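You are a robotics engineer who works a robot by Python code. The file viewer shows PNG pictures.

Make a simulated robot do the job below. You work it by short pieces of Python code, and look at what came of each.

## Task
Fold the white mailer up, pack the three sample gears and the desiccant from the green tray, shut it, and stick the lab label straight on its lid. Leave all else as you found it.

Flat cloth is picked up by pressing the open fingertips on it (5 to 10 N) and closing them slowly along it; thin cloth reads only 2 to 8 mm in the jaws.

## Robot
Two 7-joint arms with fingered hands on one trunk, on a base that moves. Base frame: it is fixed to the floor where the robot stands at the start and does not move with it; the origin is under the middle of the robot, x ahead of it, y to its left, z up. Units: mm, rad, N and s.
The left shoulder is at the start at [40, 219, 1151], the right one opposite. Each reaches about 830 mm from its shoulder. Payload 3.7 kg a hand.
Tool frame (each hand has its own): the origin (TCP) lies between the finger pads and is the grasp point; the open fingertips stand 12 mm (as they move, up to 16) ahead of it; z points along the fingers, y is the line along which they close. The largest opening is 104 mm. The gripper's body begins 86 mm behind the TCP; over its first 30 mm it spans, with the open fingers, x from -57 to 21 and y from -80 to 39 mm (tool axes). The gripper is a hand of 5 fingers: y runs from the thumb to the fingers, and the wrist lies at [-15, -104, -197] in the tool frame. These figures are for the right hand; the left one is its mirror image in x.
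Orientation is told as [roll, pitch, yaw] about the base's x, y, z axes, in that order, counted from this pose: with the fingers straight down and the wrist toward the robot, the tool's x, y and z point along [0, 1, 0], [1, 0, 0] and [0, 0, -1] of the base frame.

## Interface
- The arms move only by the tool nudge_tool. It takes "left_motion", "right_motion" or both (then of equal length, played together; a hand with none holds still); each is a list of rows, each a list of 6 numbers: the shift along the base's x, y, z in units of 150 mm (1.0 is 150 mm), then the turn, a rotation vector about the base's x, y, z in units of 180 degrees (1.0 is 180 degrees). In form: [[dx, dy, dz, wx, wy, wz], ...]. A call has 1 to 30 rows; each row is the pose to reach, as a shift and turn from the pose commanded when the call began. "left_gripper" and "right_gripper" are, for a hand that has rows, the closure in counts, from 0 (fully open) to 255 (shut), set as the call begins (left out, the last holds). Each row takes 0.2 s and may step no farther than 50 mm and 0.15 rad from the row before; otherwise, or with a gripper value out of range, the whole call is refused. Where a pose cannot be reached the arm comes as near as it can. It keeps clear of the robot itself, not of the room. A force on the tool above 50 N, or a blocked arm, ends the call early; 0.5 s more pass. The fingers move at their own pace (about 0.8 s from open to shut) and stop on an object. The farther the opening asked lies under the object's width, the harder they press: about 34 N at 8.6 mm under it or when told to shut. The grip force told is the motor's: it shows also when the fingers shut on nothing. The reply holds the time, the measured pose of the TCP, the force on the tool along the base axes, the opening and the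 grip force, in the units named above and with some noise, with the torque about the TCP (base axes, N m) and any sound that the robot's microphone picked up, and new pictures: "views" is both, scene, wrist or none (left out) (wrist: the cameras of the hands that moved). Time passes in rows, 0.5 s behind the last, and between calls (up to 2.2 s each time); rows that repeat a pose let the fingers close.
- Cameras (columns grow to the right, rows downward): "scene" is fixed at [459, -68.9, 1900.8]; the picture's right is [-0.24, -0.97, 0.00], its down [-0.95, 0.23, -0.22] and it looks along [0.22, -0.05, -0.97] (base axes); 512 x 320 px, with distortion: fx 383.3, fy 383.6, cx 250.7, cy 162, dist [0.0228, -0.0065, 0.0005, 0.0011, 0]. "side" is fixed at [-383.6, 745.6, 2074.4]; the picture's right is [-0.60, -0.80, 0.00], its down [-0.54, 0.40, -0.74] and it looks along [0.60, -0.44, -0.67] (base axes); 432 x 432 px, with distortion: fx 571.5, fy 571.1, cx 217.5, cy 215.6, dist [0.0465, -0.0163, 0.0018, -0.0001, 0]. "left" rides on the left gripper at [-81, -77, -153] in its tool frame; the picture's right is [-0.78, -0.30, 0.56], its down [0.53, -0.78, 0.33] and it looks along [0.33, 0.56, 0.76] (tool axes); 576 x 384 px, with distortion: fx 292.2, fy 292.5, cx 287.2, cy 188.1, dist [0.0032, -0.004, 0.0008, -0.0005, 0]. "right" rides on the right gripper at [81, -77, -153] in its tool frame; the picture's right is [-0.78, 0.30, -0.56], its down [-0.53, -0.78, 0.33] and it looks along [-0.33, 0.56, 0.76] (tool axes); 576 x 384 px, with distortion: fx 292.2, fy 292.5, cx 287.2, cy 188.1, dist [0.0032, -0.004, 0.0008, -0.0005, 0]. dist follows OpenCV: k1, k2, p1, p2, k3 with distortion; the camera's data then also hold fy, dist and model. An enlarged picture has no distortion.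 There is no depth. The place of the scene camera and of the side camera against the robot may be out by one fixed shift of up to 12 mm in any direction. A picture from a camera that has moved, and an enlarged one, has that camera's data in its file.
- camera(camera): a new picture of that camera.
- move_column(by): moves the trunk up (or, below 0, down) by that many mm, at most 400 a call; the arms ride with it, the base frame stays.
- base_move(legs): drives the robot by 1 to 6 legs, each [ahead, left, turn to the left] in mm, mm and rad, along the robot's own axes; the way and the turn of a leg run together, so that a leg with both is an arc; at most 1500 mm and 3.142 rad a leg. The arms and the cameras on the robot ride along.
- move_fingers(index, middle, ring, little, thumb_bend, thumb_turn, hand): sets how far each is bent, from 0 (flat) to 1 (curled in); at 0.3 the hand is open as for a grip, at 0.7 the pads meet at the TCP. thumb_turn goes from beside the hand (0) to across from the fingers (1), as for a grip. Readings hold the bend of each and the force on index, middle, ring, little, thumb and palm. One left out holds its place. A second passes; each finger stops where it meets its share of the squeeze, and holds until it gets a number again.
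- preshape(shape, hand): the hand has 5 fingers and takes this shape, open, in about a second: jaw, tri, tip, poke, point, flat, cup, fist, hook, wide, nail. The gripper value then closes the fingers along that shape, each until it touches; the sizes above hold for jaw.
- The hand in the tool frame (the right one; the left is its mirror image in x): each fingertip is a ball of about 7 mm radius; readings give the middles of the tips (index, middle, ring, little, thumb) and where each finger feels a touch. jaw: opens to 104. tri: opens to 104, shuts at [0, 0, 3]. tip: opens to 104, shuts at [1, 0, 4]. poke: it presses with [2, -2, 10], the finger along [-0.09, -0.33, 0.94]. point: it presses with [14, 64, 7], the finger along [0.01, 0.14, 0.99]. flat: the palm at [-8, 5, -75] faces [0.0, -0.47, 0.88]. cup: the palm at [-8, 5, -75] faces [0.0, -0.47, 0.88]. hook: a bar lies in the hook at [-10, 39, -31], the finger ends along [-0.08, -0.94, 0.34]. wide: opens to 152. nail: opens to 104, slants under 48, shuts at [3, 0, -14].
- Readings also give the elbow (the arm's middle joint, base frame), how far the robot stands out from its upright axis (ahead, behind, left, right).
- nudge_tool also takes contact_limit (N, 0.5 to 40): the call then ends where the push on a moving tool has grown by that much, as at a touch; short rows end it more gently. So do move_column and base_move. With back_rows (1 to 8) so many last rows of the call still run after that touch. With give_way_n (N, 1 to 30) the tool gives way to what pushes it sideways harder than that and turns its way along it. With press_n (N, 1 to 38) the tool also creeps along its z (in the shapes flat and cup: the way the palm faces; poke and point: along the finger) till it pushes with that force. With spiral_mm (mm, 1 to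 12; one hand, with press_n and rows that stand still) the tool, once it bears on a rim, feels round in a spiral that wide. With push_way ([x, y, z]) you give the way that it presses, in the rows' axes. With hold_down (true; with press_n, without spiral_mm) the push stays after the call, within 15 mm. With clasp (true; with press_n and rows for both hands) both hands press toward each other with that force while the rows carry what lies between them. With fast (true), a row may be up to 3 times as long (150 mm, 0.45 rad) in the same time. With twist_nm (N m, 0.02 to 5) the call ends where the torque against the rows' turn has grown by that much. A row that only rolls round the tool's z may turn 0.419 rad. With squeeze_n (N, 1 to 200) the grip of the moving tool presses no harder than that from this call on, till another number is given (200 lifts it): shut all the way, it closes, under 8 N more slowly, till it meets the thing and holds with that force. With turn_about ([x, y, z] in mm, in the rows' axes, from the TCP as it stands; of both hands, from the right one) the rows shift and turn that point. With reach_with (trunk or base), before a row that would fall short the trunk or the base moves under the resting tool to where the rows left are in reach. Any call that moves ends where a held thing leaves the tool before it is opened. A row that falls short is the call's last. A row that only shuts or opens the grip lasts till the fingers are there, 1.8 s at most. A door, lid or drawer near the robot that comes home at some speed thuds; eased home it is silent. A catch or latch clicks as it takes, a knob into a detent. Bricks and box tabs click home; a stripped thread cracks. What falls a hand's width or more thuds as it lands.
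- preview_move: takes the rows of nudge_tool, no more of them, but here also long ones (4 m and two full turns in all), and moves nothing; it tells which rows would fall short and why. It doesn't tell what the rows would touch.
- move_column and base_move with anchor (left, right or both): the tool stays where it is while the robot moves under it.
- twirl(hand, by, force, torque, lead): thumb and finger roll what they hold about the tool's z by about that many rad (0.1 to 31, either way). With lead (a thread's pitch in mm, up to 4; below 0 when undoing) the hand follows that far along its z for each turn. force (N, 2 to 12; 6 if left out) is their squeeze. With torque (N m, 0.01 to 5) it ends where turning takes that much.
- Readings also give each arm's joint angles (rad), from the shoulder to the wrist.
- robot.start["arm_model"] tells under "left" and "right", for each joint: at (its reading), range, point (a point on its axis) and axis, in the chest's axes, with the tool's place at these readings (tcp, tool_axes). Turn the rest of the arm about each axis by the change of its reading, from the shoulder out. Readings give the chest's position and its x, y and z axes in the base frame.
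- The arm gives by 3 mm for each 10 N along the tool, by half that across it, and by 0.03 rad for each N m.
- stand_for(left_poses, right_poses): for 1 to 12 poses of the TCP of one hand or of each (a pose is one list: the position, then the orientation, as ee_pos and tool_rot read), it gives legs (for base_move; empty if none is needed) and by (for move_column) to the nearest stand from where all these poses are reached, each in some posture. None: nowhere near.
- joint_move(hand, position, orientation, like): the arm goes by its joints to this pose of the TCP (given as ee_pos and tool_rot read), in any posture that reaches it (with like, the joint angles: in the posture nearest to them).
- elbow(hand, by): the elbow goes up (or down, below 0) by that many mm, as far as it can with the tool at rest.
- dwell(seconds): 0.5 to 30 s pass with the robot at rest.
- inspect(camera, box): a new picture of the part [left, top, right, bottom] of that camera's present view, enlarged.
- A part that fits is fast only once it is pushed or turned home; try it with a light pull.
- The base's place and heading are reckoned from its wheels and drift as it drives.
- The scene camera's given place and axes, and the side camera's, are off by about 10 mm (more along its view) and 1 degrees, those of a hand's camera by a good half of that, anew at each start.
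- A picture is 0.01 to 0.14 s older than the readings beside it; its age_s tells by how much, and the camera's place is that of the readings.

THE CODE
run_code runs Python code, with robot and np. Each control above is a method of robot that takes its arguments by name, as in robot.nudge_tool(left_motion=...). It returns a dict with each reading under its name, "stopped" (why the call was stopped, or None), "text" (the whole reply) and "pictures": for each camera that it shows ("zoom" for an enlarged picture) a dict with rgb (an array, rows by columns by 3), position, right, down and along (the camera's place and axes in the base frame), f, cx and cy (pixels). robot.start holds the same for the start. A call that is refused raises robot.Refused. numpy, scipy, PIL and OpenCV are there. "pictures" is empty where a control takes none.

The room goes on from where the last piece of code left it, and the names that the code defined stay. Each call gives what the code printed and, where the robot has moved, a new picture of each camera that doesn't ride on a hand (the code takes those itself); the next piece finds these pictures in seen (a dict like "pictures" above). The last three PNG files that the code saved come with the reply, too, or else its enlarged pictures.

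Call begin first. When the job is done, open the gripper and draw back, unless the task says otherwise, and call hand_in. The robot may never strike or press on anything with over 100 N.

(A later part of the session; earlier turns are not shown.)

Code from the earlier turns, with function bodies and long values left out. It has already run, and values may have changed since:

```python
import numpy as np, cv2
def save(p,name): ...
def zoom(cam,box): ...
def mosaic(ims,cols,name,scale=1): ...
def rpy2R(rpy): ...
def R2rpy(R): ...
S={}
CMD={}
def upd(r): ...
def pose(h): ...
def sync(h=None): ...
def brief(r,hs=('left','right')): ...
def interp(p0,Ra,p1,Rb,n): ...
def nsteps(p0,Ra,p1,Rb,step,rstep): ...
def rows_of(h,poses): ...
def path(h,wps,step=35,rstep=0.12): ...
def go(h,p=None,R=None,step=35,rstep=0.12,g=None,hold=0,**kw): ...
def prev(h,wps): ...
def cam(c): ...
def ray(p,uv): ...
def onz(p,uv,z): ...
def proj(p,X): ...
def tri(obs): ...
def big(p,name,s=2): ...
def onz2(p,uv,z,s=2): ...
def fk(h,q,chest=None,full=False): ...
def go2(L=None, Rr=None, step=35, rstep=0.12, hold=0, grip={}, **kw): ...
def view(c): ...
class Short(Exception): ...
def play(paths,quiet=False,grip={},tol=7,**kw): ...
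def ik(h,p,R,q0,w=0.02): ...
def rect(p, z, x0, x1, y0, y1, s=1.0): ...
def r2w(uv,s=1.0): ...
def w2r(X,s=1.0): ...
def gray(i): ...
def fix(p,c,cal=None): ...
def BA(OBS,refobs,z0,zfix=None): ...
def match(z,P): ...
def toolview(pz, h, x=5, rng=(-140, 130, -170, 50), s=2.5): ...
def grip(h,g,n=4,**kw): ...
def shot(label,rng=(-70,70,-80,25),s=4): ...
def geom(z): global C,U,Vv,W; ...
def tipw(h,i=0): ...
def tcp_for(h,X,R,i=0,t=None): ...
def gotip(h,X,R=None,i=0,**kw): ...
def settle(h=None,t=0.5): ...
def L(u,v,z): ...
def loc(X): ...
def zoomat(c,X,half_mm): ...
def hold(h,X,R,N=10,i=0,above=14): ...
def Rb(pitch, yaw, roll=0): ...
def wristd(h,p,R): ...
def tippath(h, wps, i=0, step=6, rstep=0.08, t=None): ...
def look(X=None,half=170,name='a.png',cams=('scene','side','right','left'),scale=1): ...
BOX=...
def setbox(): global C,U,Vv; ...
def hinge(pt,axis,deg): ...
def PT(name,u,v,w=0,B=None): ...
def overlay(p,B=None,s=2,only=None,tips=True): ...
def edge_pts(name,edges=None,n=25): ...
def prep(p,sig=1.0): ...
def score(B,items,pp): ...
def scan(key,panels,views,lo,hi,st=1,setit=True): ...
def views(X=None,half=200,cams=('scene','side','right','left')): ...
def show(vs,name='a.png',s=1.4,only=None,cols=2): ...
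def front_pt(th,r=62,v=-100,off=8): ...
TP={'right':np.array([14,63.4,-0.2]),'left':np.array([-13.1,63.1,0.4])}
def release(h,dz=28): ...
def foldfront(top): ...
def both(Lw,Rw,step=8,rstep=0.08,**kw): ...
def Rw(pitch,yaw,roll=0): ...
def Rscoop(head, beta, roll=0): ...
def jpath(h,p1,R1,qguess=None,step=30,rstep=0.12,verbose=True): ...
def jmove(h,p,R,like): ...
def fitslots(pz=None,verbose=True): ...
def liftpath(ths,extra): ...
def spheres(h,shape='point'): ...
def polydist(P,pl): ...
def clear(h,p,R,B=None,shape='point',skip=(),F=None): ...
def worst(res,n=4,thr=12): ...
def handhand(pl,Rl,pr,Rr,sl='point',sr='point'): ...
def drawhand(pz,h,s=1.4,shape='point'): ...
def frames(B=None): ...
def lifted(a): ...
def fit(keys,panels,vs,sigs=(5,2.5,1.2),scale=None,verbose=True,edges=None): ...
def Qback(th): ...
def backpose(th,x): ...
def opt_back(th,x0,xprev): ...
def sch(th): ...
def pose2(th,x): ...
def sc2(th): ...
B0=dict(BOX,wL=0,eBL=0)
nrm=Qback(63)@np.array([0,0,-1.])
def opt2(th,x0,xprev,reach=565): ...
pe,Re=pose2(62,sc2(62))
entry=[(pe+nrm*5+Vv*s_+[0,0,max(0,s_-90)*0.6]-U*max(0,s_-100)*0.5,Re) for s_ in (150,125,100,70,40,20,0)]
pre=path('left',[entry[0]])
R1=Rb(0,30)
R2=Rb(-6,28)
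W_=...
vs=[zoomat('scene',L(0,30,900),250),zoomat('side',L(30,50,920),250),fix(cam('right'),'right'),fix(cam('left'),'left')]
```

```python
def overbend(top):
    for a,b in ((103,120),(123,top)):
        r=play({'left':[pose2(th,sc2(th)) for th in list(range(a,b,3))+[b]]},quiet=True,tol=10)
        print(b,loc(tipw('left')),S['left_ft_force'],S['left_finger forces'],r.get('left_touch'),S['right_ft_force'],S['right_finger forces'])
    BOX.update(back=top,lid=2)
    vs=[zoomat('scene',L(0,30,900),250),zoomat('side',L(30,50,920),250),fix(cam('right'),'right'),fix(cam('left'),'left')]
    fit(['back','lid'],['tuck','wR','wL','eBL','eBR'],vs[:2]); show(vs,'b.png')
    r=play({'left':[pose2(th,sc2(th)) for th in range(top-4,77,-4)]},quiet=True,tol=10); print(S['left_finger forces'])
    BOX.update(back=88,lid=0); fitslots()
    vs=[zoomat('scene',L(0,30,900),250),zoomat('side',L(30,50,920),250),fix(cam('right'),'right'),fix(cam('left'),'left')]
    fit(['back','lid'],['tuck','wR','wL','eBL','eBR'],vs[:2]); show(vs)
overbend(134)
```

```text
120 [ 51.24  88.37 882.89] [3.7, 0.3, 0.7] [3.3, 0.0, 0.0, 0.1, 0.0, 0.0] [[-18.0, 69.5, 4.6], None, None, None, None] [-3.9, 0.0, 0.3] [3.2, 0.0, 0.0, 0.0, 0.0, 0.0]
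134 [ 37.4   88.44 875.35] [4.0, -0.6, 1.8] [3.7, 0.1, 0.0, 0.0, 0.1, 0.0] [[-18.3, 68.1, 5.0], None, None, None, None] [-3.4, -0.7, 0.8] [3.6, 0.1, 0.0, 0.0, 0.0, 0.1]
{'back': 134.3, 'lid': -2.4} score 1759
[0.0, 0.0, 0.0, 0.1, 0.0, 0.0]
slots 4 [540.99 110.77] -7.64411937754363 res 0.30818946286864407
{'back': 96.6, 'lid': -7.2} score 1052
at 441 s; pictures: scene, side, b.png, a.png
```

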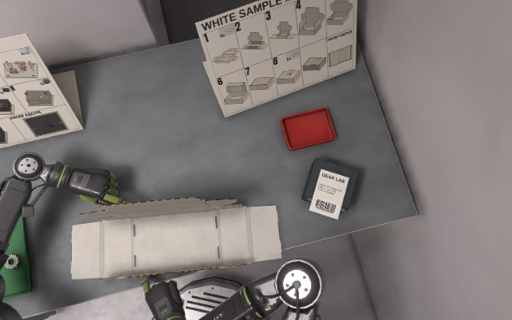

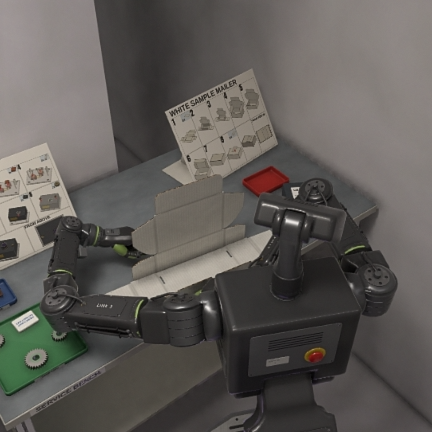

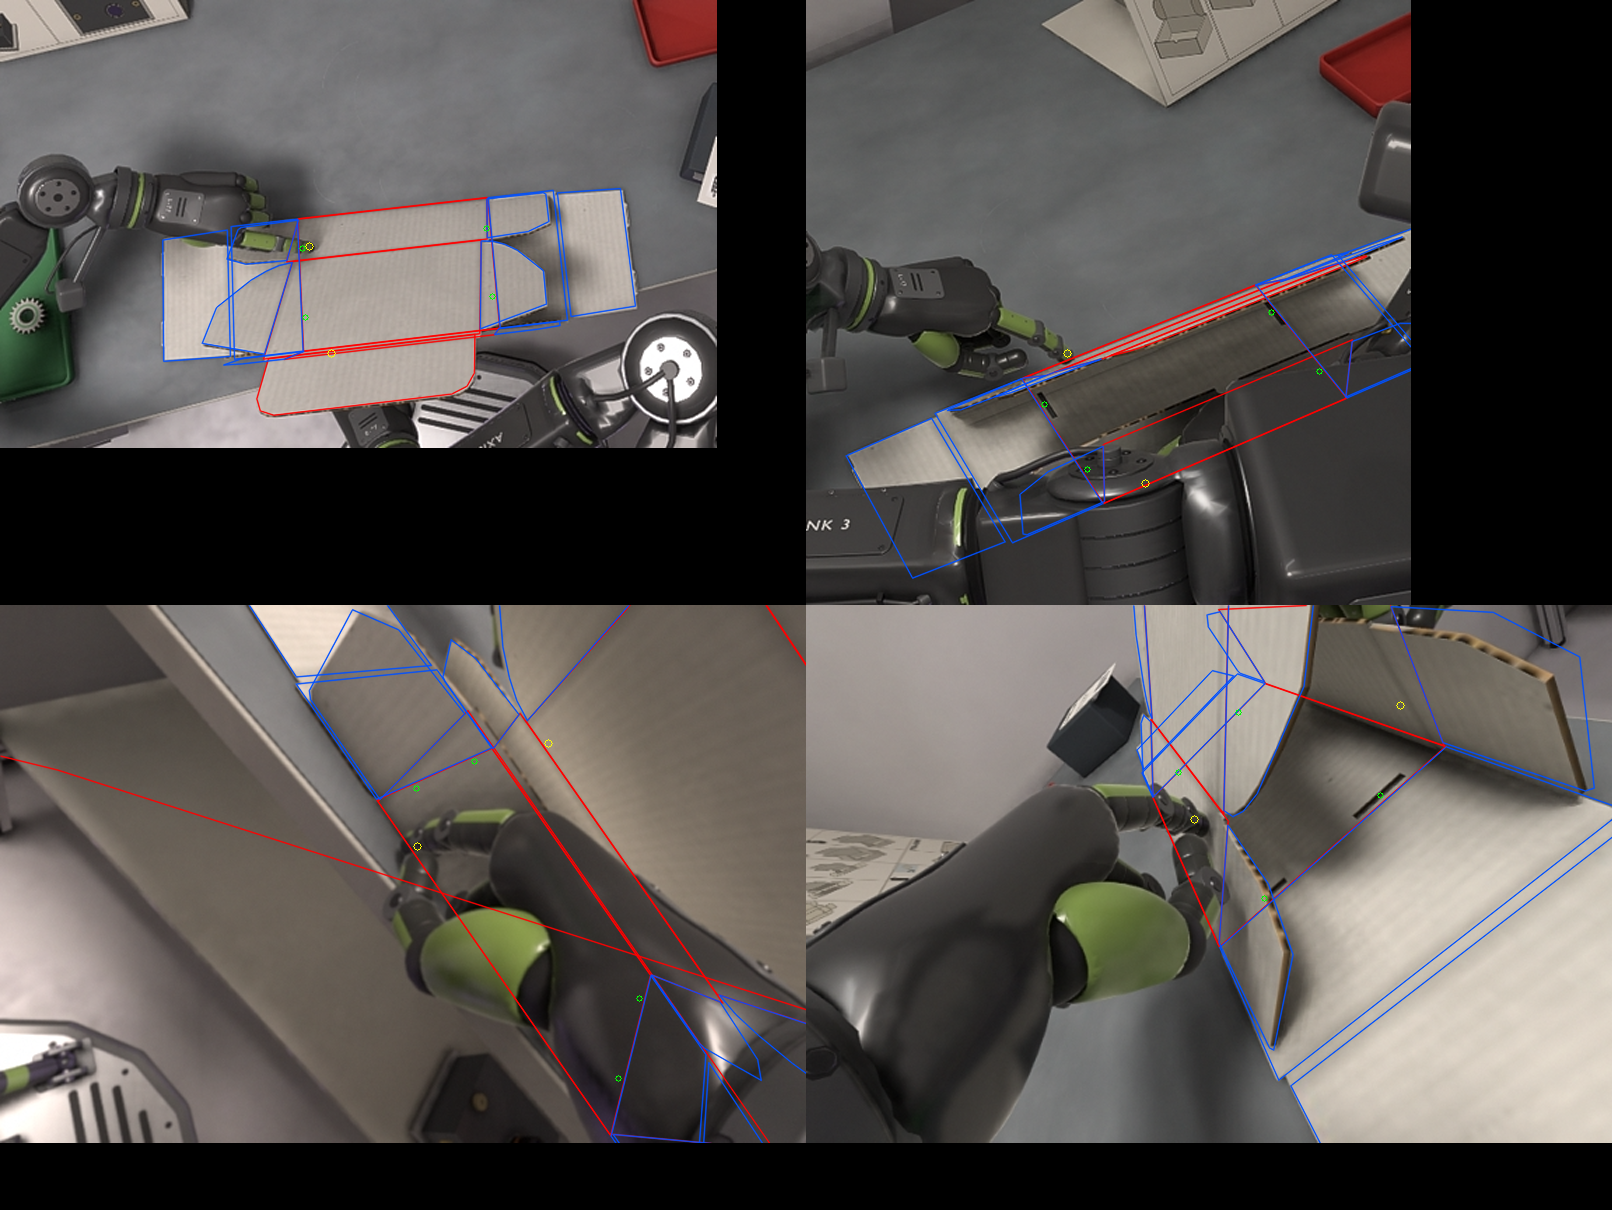

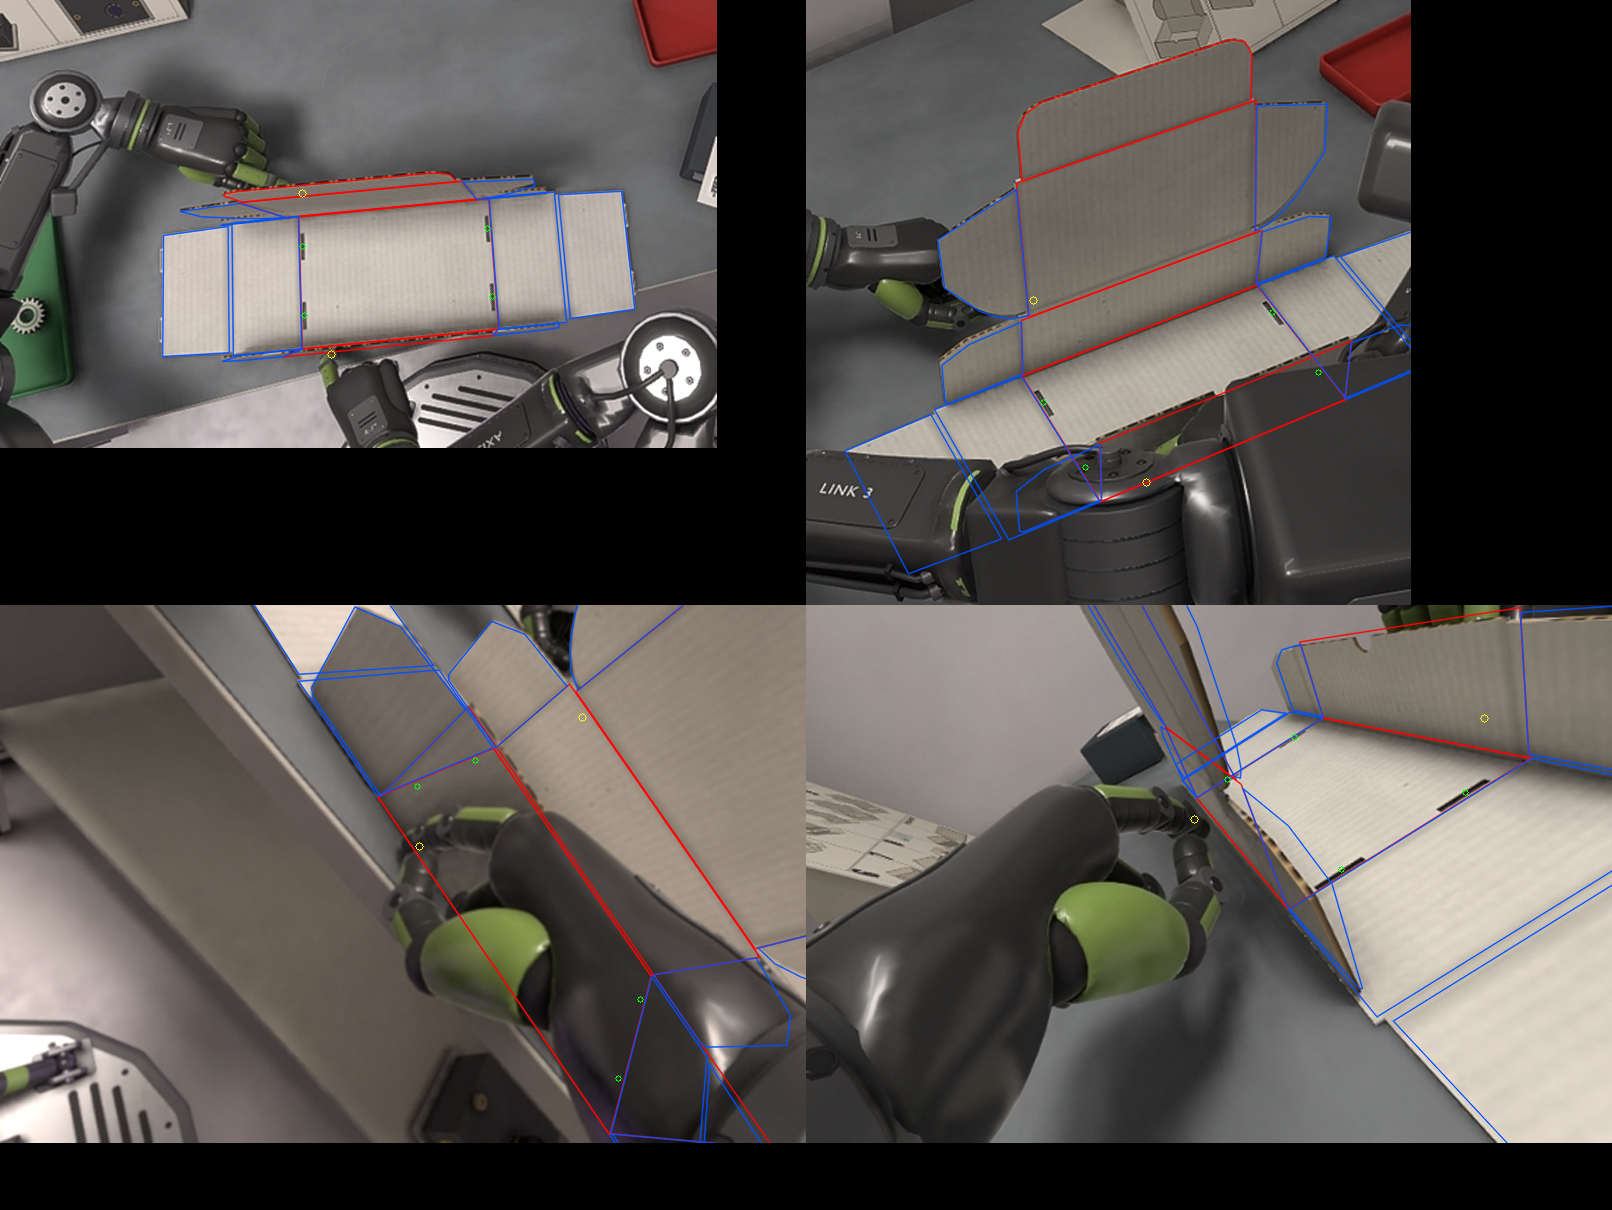

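```python
p,R=CMD['left']; play({'left':path('left',[(p+Vv*110,R),(p+Vv*170-U*60+[0,0,70],R)],step=20)},quiet=True)
play({'left':tippath('left',[([560,400,990],Rw(0,-80))],step=30,rstep=0.12,t=TP['left'])},quiet=True)
play({'right':path('right',[W_[2],W_[1],W_[0]],step=25)},quiet=True)
play({'right':tippath('right',[([470,-60,970],Rw(0,50))],step=30,rstep=0.12,t=TP['right'])},quiet=True)
r=upd(robot.move_column(by=110,anchor='both'))
def drive_to(x,y,hd,**kw):
    X,Y,H=S['robot x, y, heading']; dx,dy=x-X,y-Y
    legs=[[dx*np.cos(H)+dy*np.sin(H),-dx*np.sin(H)+dy*np.cos(H),0],[0,0,np.radians(hd)-H]]
    r=upd(robot.base_move(legs=[[float(v) for v in l] for l in legs],**kw)); settle(); print(r['stopped'],S['robot x, y, heading'],S['chest position'])
drive_to(90,168,-7.5,anchor='both')
print(tipw('left'),tipw('right'),S['left_joint angles'],S['right_joint angles'])
fitslots(); BOX.update(back=90,lid=0,front=90)
vs=views(L(0,0,900),250); fit(['back','lid'],['tuck','wR','wL','eBL','eBR'],vs,sigs=(2.5,1.2)); scan('front',['front','eFL','eFR'],vs,80,100); show(vs)
```

```text
None [86.7, 165.9, -0.127] [88.8, 167.8, 1185.3]
[557.32 400.01 991.12] [472.41 -62.31 971.06] [1.138, 1.333, -1.04, 1.655, 2.025, -1.325, -1.014] [1.272, 1.374, -1.306, 2.152, 1.677, -0.951, -0.279]
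slots 4 [540.94 110.78] -7.647070836316362 res 0.29225748247313776
{'back': 92.7, 'lid': -1.8} score 1441
front = 92.0 score 1162 median 646
at 457 s; pictures: scene, side, a.png
```

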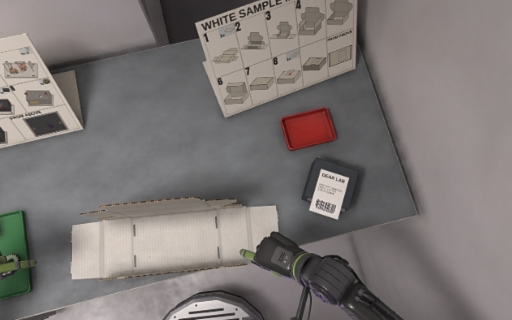

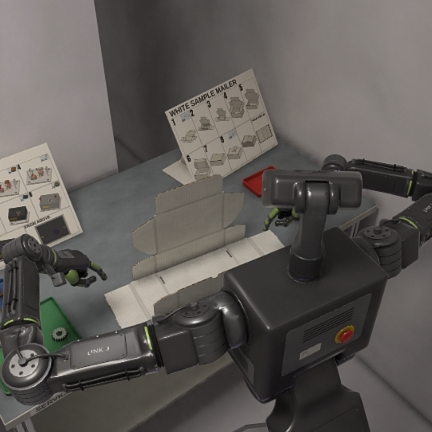

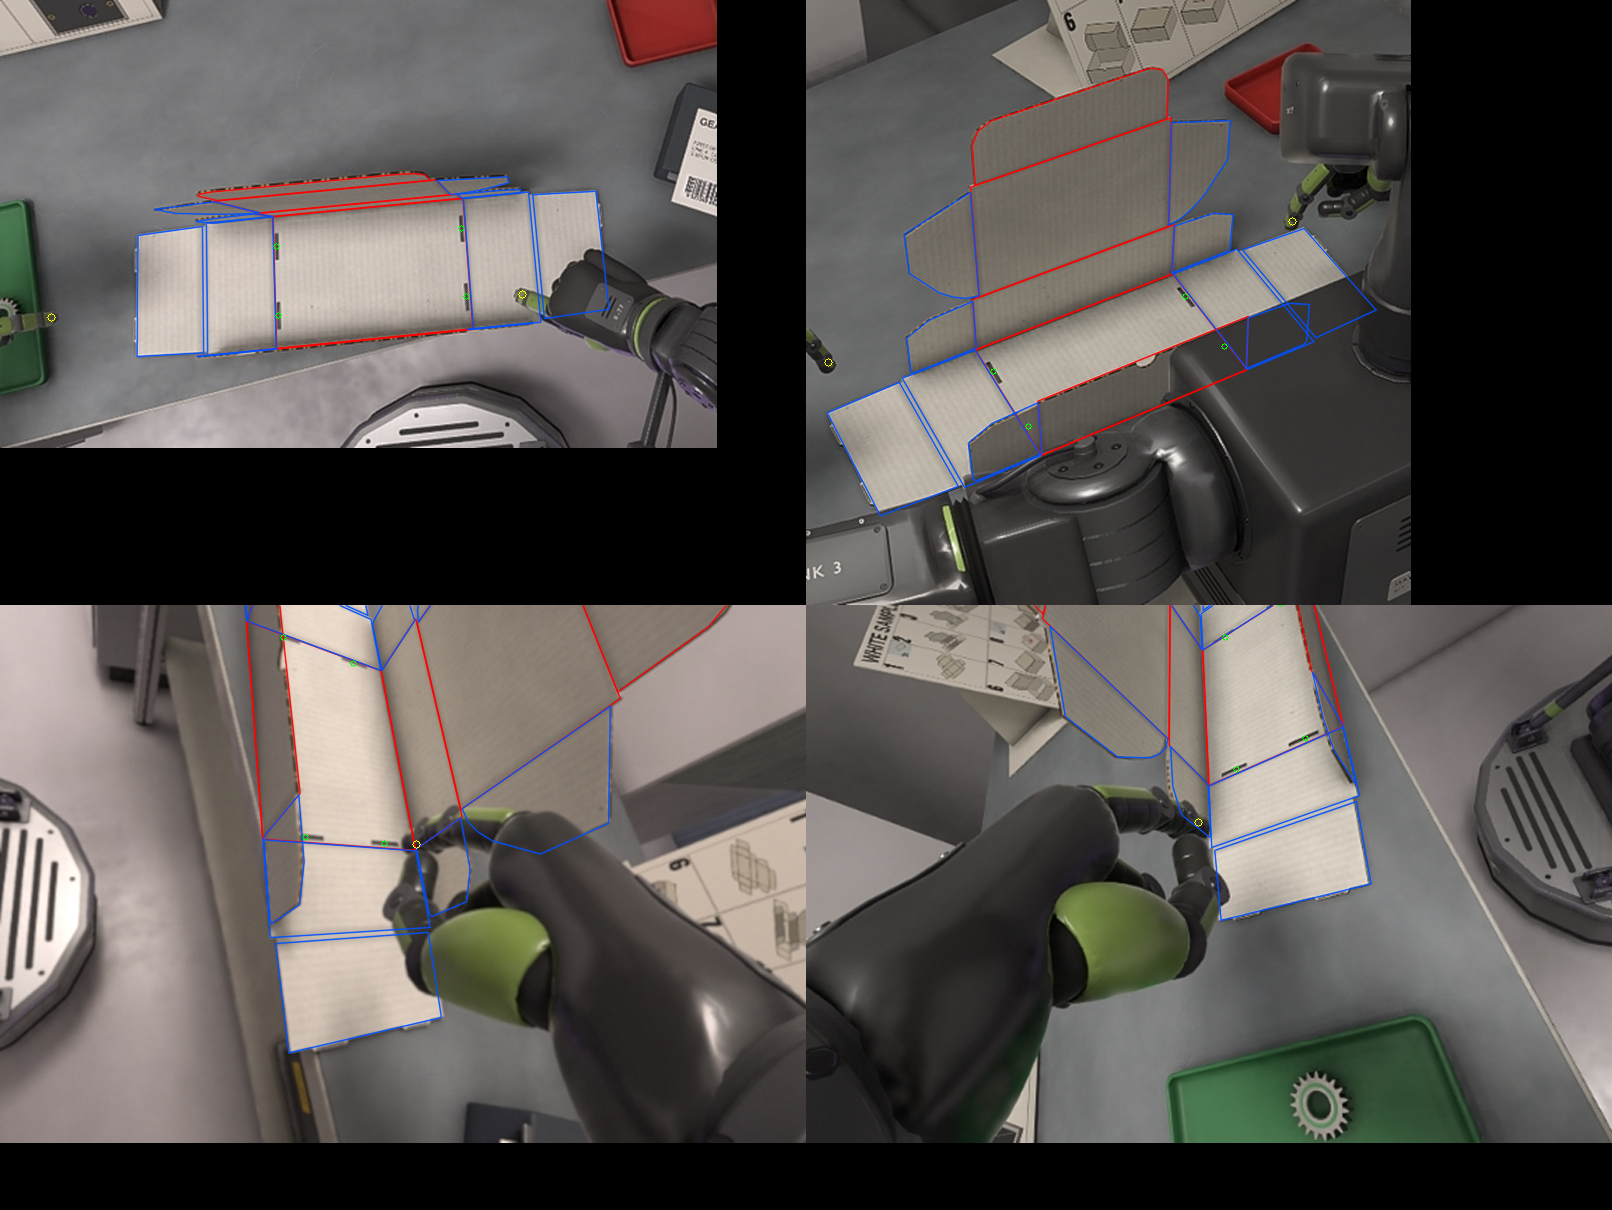

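```python
SG={'left':1,'right':-1}; SN={'left':'L','right':'R'}; OTH={'left':'right','right':'left'}
def Rm_(h,pit,yw,rol=0): return Rb(pit,SG[h]*yw,SG[h]*rol)   # given for the left hand, mirrored for the right
def earpose(h,w,ph,x):
    yw,pit,rol,zh,r=x; key='e'+w+SN[h]
    X=PT(key,(77.8+zh)*(1 if w=='B' else -1),SG[h]*(114+r),-7.8,dict(BOX,**{key:ph})); R=Rm_(h,pit,yw,rol)
    return X-R@TP[h],R
ESCH={'F':np.array([[-12,-35,-8,0,34,56],[0,-35,-8,0,34,56],[45,-55,-8,0,34,56],[90,-85,-8,0,34,56],[140,-103,-8,0,34,56]]),
      'B':np.array([[-12,-88,-15,0,34,60],[0,-88,-15,0,34,60],[45,-85,-12,0,34,58],[90,-70,-8,0,34,56],[140,-48,-8,0,34,56]])}
def esch(w,ph): return np.array([np.interp(ph,ESCH[w][:,0],ESCH[w][:,k]) for k in range(1,6)])
Rhold={h:Rm_(h,0,-82) for h in SG}; Xhold={h:L(-22,SG[h]*25,828.5) for h in SG}
hp=tcp_for('right',Xhold['right'],Rhold['right'],t=TP['right']); print(worst(clear('right',*hp),6,20))
for w in 'FB':
    for ph in (-12,0,20,45,70,90,115,135):
        B=dict(BOX,**{'e'+w+'L':max(ph,0)}); 
        if w=='B': B['eFL']=90
        p,R=earpose('left',w,ph,esch(w,ph)); print(w,ph,round(wristd('left',p,R)),worst(clear('left',p,R,B),5),handhand(p,R,*hp))
```

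```text
idx3/base -1, idx3/table 1, idx2/base 12, idx2/table 14
F -12 254 idx3/eFL 12 (193, 'idx3', 'idx3')
F 0 263 idx3/eFL 0, idx2/eFL 6 (192, 'idx3', 'idx3')
F 20 302 idx3/eFL 0, idx2/eFL 6 (186, 'idx3', 'idx3')
F 45 349 idx3/eFL -0, idx2/eFL 7 (172, 'idx3', 'idx3')
F 70 408 idx3/eFL -0, idx2/eFL 7 (153, 'idx3', 'idx3')
F 90 450 idx3/eFL -0, idx2/eFL 6 (135, 'idx3', 'idx3')
F 115 471 idx3/eFL -1, idx2/eFL 6 (111, 'idx3', 'idx3')
F 135 482 idx3/eFL -1, idx2/eFL 5 (94, 'idx3', 'idx3')
B -12 589 idx3/eBL 11 (216, 'idx3', 'idx3')
B 0 579 idx3/eBL -1, idx2/eBL -0, idx1/eBL 6 (213, 'idx3', 'idx3')
B 20 554 idx3/eBL -1, idx2/eBL 3, idx1/eBL 10 (202, 'idx3', 'idx3')
B 45 522 idx3/eBL -1, idx2/eBL 5 (183, 'idx3', 'idx3')
B 70 473 idx3/eBL -1, idx2/eBL 6 (160, 'idx3', 'idx3')
B 90 441 idx3/eBL -0, idx2/eBL 6 (140, 'idx3', 'idx3')
B 115 404 idx3/eBL -0, th3/eFL 4, idx2/eBL 6, idx1/eFL 10, idx2/eFL 10 (118, 'idx3', 'idx3')
B 135 384 th3/eFL -7, th2/eFL -1, idx3/eBL -0, idx2/eBL 6 (105, 'idx3', 'idx3')
at 457 s; pictures: none, as the robot has not moved
```

```python
ESCH['B']=np.array([[-12,-88,-15,0,40,60],[0,-88,-15,0,40,60],[45,-85,-10,0,42,58],[90,-72,0,0,48,54],[140,-55,8,0,52,52]])
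for ph in (-12,0,45,90,105,120,135):
    B=dict(BOX,eBL=max(ph,0),eFL=90); p,R=earpose('left','B',ph,esch('B',ph)); print(ph,round(wristd('left',p,R)),worst(clear('left',p,R,B),5))
def tp(h,wps,step=25,rstep=0.12,**kw): return play({h:tippath(h,wps,step=step,rstep=rstep,t=TP[h])},quiet=True,**kw)
def chk(h,ps,B=None,thr=4,**kw):
    F=frames(B); agg={}
    for p,R in ps:
        for k,v in clear(h,p,R,F=F,**kw).items(): agg[k]=min(agg.get(k,999),v)
    s=worst(agg,6,thr); print(' path check',h,s or 'clear'); return s
def safe(h,wps,step=25,rstep=0.12,thr=4,**kw):
    ps=tippath(h,wps,step=step,rstep=rstep,t=TP[h])
    if chk(h,tippath(h,wps,step=8,rstep=0.06,t=TP[h]),thr=thr): raise Short('model collision')
    return play({h:ps},quiet=True,**kw)
safe('right',[(L(-22,-25,960),Rhold['right']),(L(-22,-25,845),None)])
hold('right',L(-22,-25,0),Rhold['right'],N=15)
p,R=earpose('left','F',-14,esch('F',-14)); X=p+R@TP['left']
safe('left',[(X+[0,0,95],R),(X,R)]); settle('left')
def foldear(h,w,top,start=-8):
    key='e'+w+SN[h]
    for a,b in ((start,60),(66,top)):
        r=play({h:[earpose(h,w,ph,esch(w,ph)) for ph in list(range(a,b,6))+[b]]},quiet=True,tol=10)
        print(b,loc(tipw(h)),S[h+'_ft_force'],S[h+'_finger forces'],r.get(h+'_touch'))
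    BOX[key]=top; vs=views(L(0,SG[h]*80,850),150); scan(key,[key],vs,top-25,top+15,setit=False); show(vs,'b.png')
    r=play({h:[earpose(h,w,ph,esch(w,ph)) for ph in range(top-8,62,-8)]},quiet=True,tol=10)
    vs=views(L(0,SG[h]*80,850),150); scan(key,[key],vs,60,115); show(vs)
foldear('left','F',132)
```

```text
-12 587 idx3/eBL 11
0 577 idx3/eBL -1, idx2/eBL -0, idx1/eBL 10
45 516 idx3/eBL -1, idx2/eBL 5
90 439 idx3/eBL -1, idx2/eBL 4, p3/wL 6, lit1/wL 8
105 422 idx3/eBL -0, idx2/eBL 4, p3/wL 4, lit1/wL 5
120 413 idx3/eBL -0, idx2/eBL 3, p3/wL 4, lit1/wL 5
135 410 idx3/eBL -0, p3/wL 0, lit1/wL 2, idx2/eBL 2
 path check right clear
t=465.6 stopped=None
 right p=[513.4, 27.1, 825.4] rpy=[0.001, -0.034, 1.299] F=[-3.1, -4.8, 13.2] w=95.9 g=0.0 ff=[13.5, 0.0, 0.0, 0.0, 0.0, 0.1]
  | left_mean force: [0.06, 0.02, -0.04]
  | right_mean force: [-1.85, -4.16, 10.76]
  | right_still pressing with: 15
  | right_touch: [[15.5, 66.7, 5.1], -, -, -, -]
  | right joints allow a turn about the tool's z of: [3.142, -2.618]
 hold at [-21.27 -22.51 827.35]
 path check left clear
t=468.1 stopped=None
 left p=[442.5, 356.3, 946.8] rpy=[0.002, -0.129, -0.808] F=[0.4, 0.0, -0.2] w=0.0 g=0.1 ff=[0.0, 0.0, 0.0, 0.0, 0.0, 0.0]
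  | left hand out of reach, approached as far as the arm can: row 6 (row 6: joint 4 at its end (1 is at the shoulder); short by 19.0 mm and 0.07 rad)
  | right_still pressing with: 15
  | right_touch: [[17.4, 68.0, 4.1], -, -, -, -]
  | left joints allow a turn about the tool's z of: [3.84, 0.0]
Traceback (most recent call last):
  File "code81", line 18, in <module>
    safe('left',[(X+[0,0,95],R),(X,R)]); settle('left')
    ~~~~^^^^^^^^^^^^^^^^^^^^^^^^^^^^^^^
  File "code81", line 14, in safe
    return play({h:ps},quiet=True,**kw)
  File "code10", line 21, in play
    brief(r,tuple(paths)); raise Short(r['stopped'])
                           ^^^^^^^^^^^^^^^^^^^^^^^^^
Short: None
at 468 s; pictures: scene, side
```

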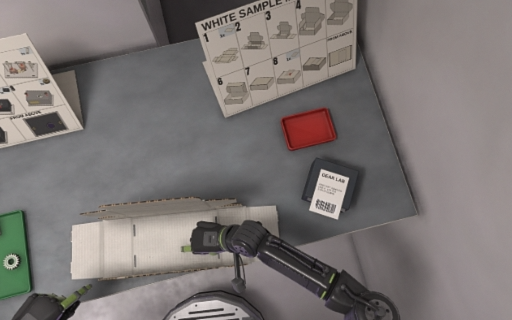

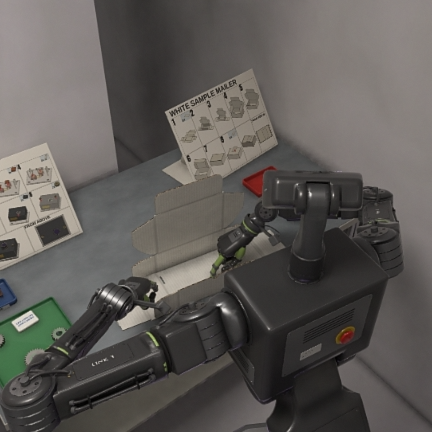

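```python
ESCH['F'][:3,1]=[-50,-50,-62]
def safe(h,wps,step=25,rstep=0.12,thr=4,**kw):
    ps=tippath(h,wps,step=step,rstep=rstep,t=TP[h]); wd=[wristd(h,*x) for x in ps]
    if min(wd[1:] or wd)<236 or max(wd)>605: raise Short('wrist distance %d..%d'%(min(wd),max(wd)))
    if chk(h,tippath(h,wps,step=8,rstep=0.06,t=TP[h]),thr=thr): raise Short('model collision')
    return play({h:ps},quiet=True,**kw)
for ph in (-14,0,20): print(worst(clear('left',*earpose('left','F',ph,esch('F',ph)),dict(BOX,eFL=max(ph,0))),4))
p,R=earpose('left','F',-14,esch('F',-14)); X=p+R@TP['left']
safe('left',[(X+[0,0,75],R),(X,R)]); settle('left')
def foldear(h,w,top,start=-8):
    key='e'+w+SN[h]
    for a,b in ((start,60),(66,top)):
        r=play({h:[earpose(h,w,ph,esch(w,ph)) for ph in list(range(a,b,6))+[b]]},quiet=True,tol=10)
        print(b,loc(tipw(h)),S[h+'_ft_force'],S[h+'_finger forces'],r.get(h+'_touch'))
    BOX[key]=top; vs=views(L(0,SG[h]*80,850),150); scan(key,[key],vs,top-25,top+15,setit=False); show(vs,'b.png')
    r=play({h:[earpose(h,w,ph,esch(w,ph)) for ph in range(top-8,62,-8)]},quiet=True,tol=10)
    vs=views(L(0,SG[h]*80,850),150); scan(key,[key],vs,60,115); show(vs)
foldear('left','F',132)
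```

```text
idx3/eFL 1, idx2/eFL 4
idx3/eFL 0, idx2/eFL 5
 path check left clear
60 [-32.23 149.18 853.66] [-1.1, 1.2, -0.5] [1.0, 0.0, 0.1, 0.0, 0.0, 0.0] [[-10.1, 70.3, 5.2], None, None, None, None]
132 [-30.56  83.66 854.4 ] [0.5, 1.3, 0.6] [1.2, 0.0, 0.0, 0.0, 0.1, 0.0] [[-17.9, 69.9, 5.3], None, None, None, None]
eFL = 133.0 score 307 median 175
eFL = 89.0 score 330 median 206
at 479 s; pictures: scene, side, b.png, a.png
```

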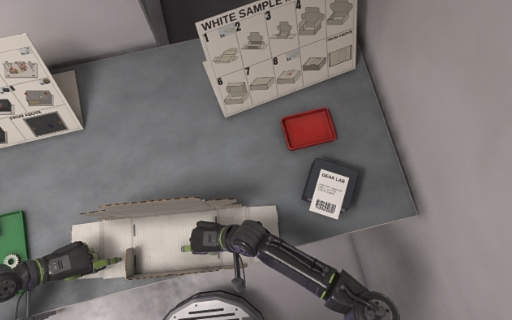

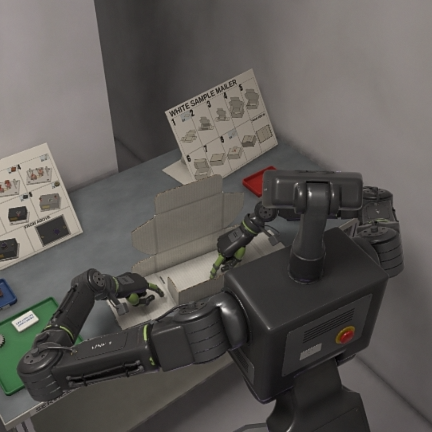

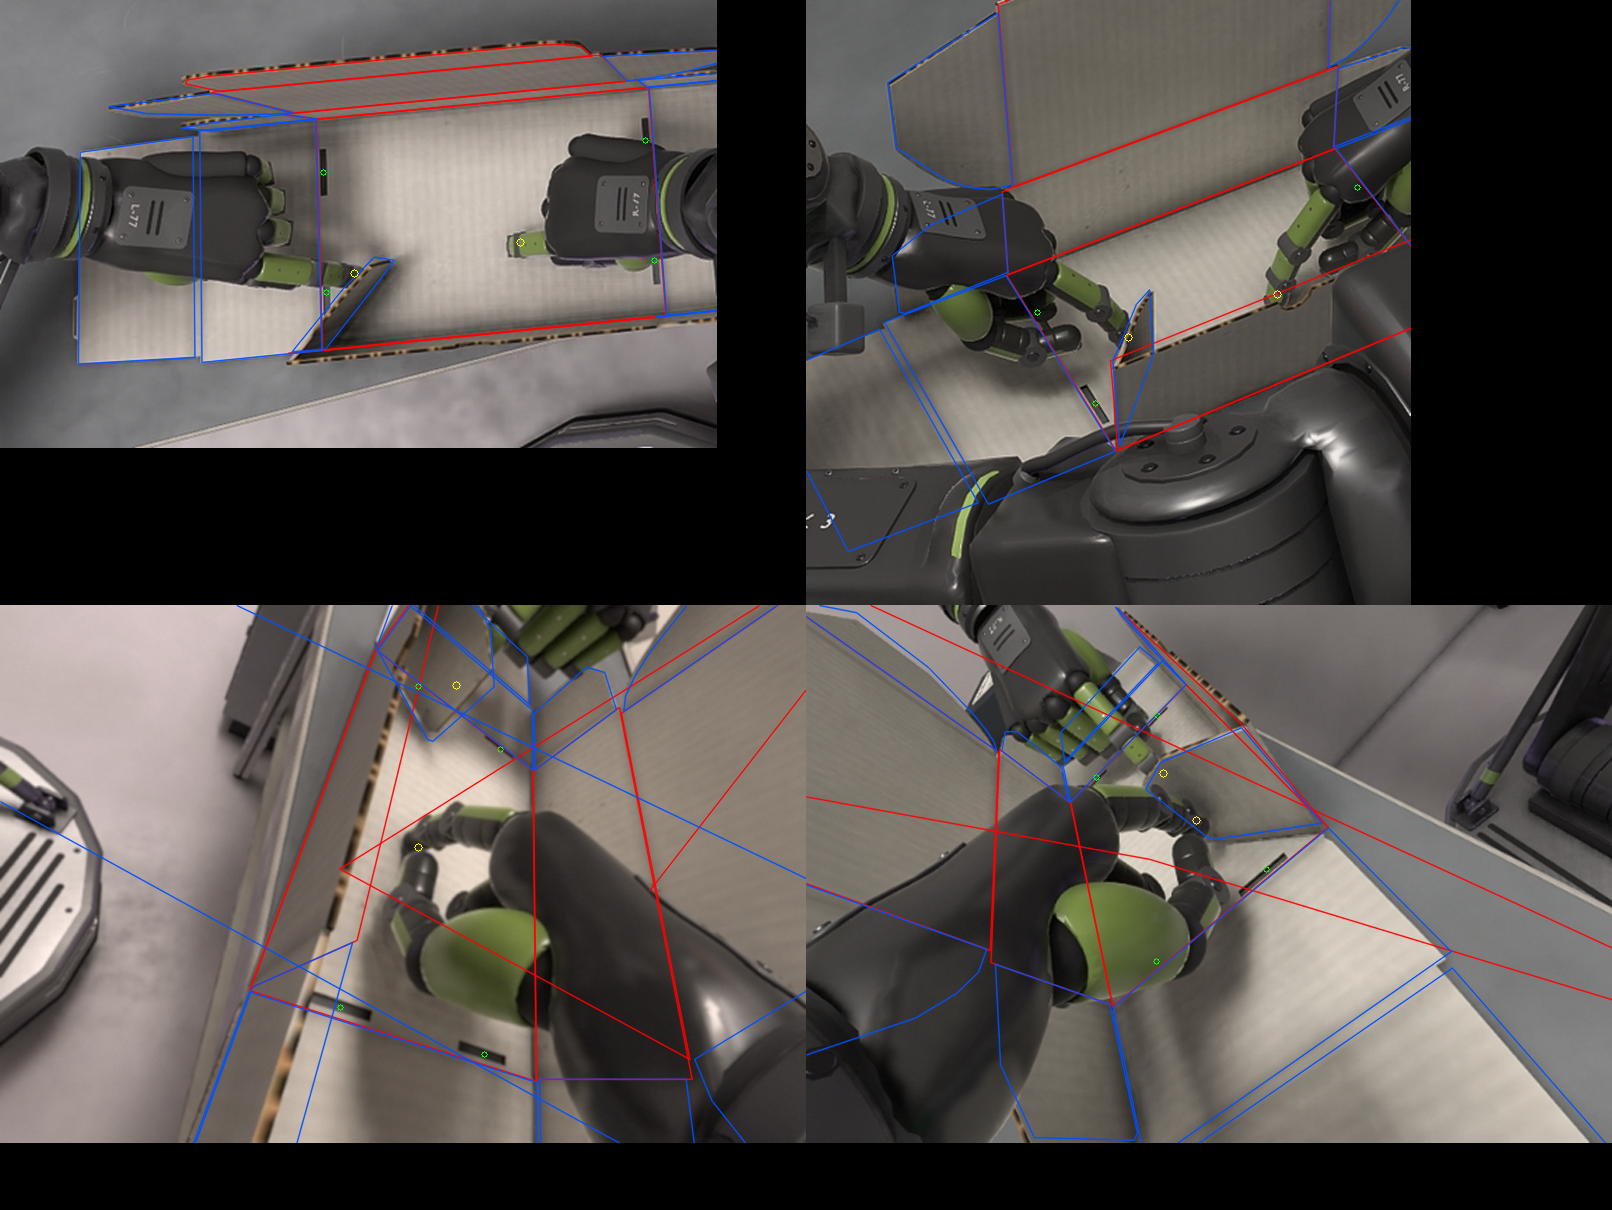

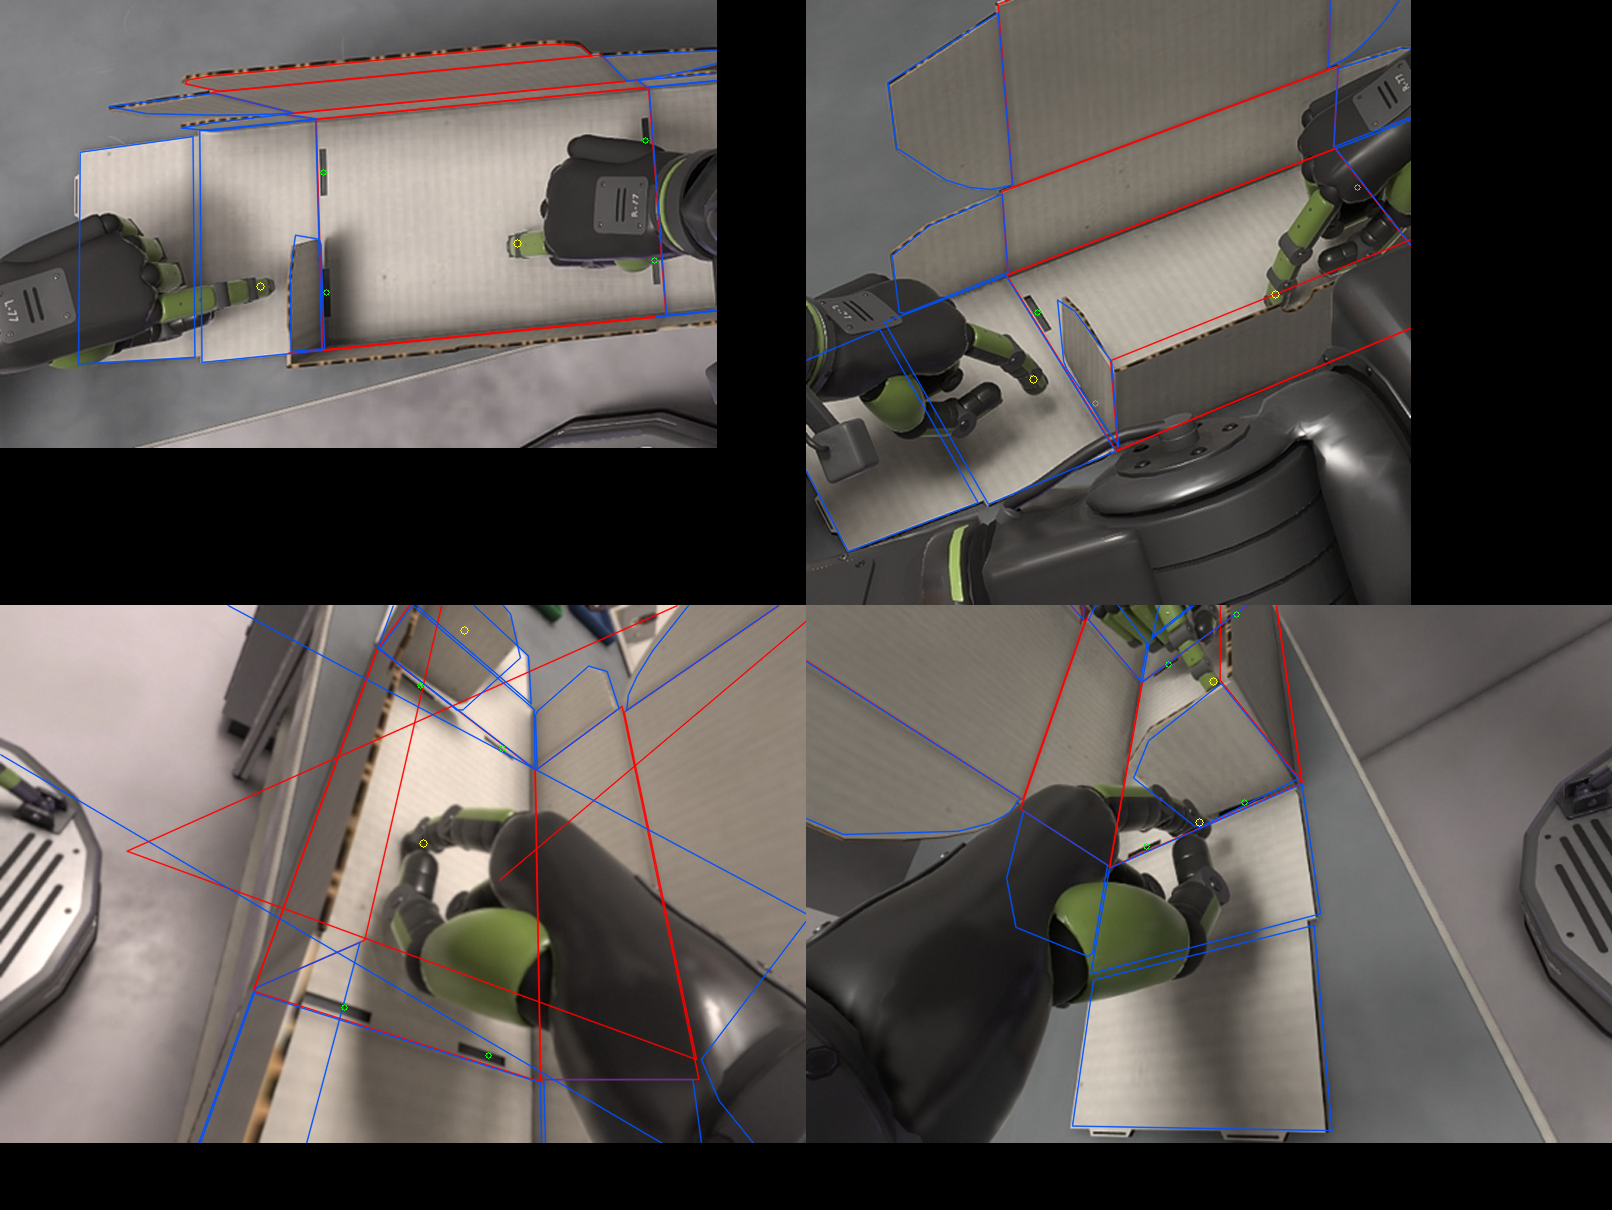

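```python
def overlay_fix(): pass
scan('front',['front','eFR'],views(L(0,0,850),200),78,96)
p,R=earpose('left','B',-12,esch('B',-12)); X=p+R@TP['left']
safe('left',[(L(-25,225,862),None),(L(60,232,862),Rm_('left',-15,-85)),(L(loc(X)[0],215,862),R),(X,R)],step=20); settle('left')
foldear('left','B',132,start=-6)
```

```text
front = 85.0 score 482 median 290
 path check left clear
60 [ 27.63 151.01 864.21] [0.4, 0.5, -0.7] [0.8, 0.0, 0.1, 0.1, 0.1, 0.1] [[-20.2, 68.0, 5.8], None, None, None, None]
132 [ 31.3   84.1  872.62] [-0.2, 1.3, -0.1] [1.1, 0.1, 0.0, 0.0, 0.0, 0.0] [[-10.9, 70.3, -3.8], None, None, None, None]
eBL = 129.0 score 234 median 143
eBL = 82.0 score 322 median 190
at 491 s; pictures: scene, side, b.png, a.png
```

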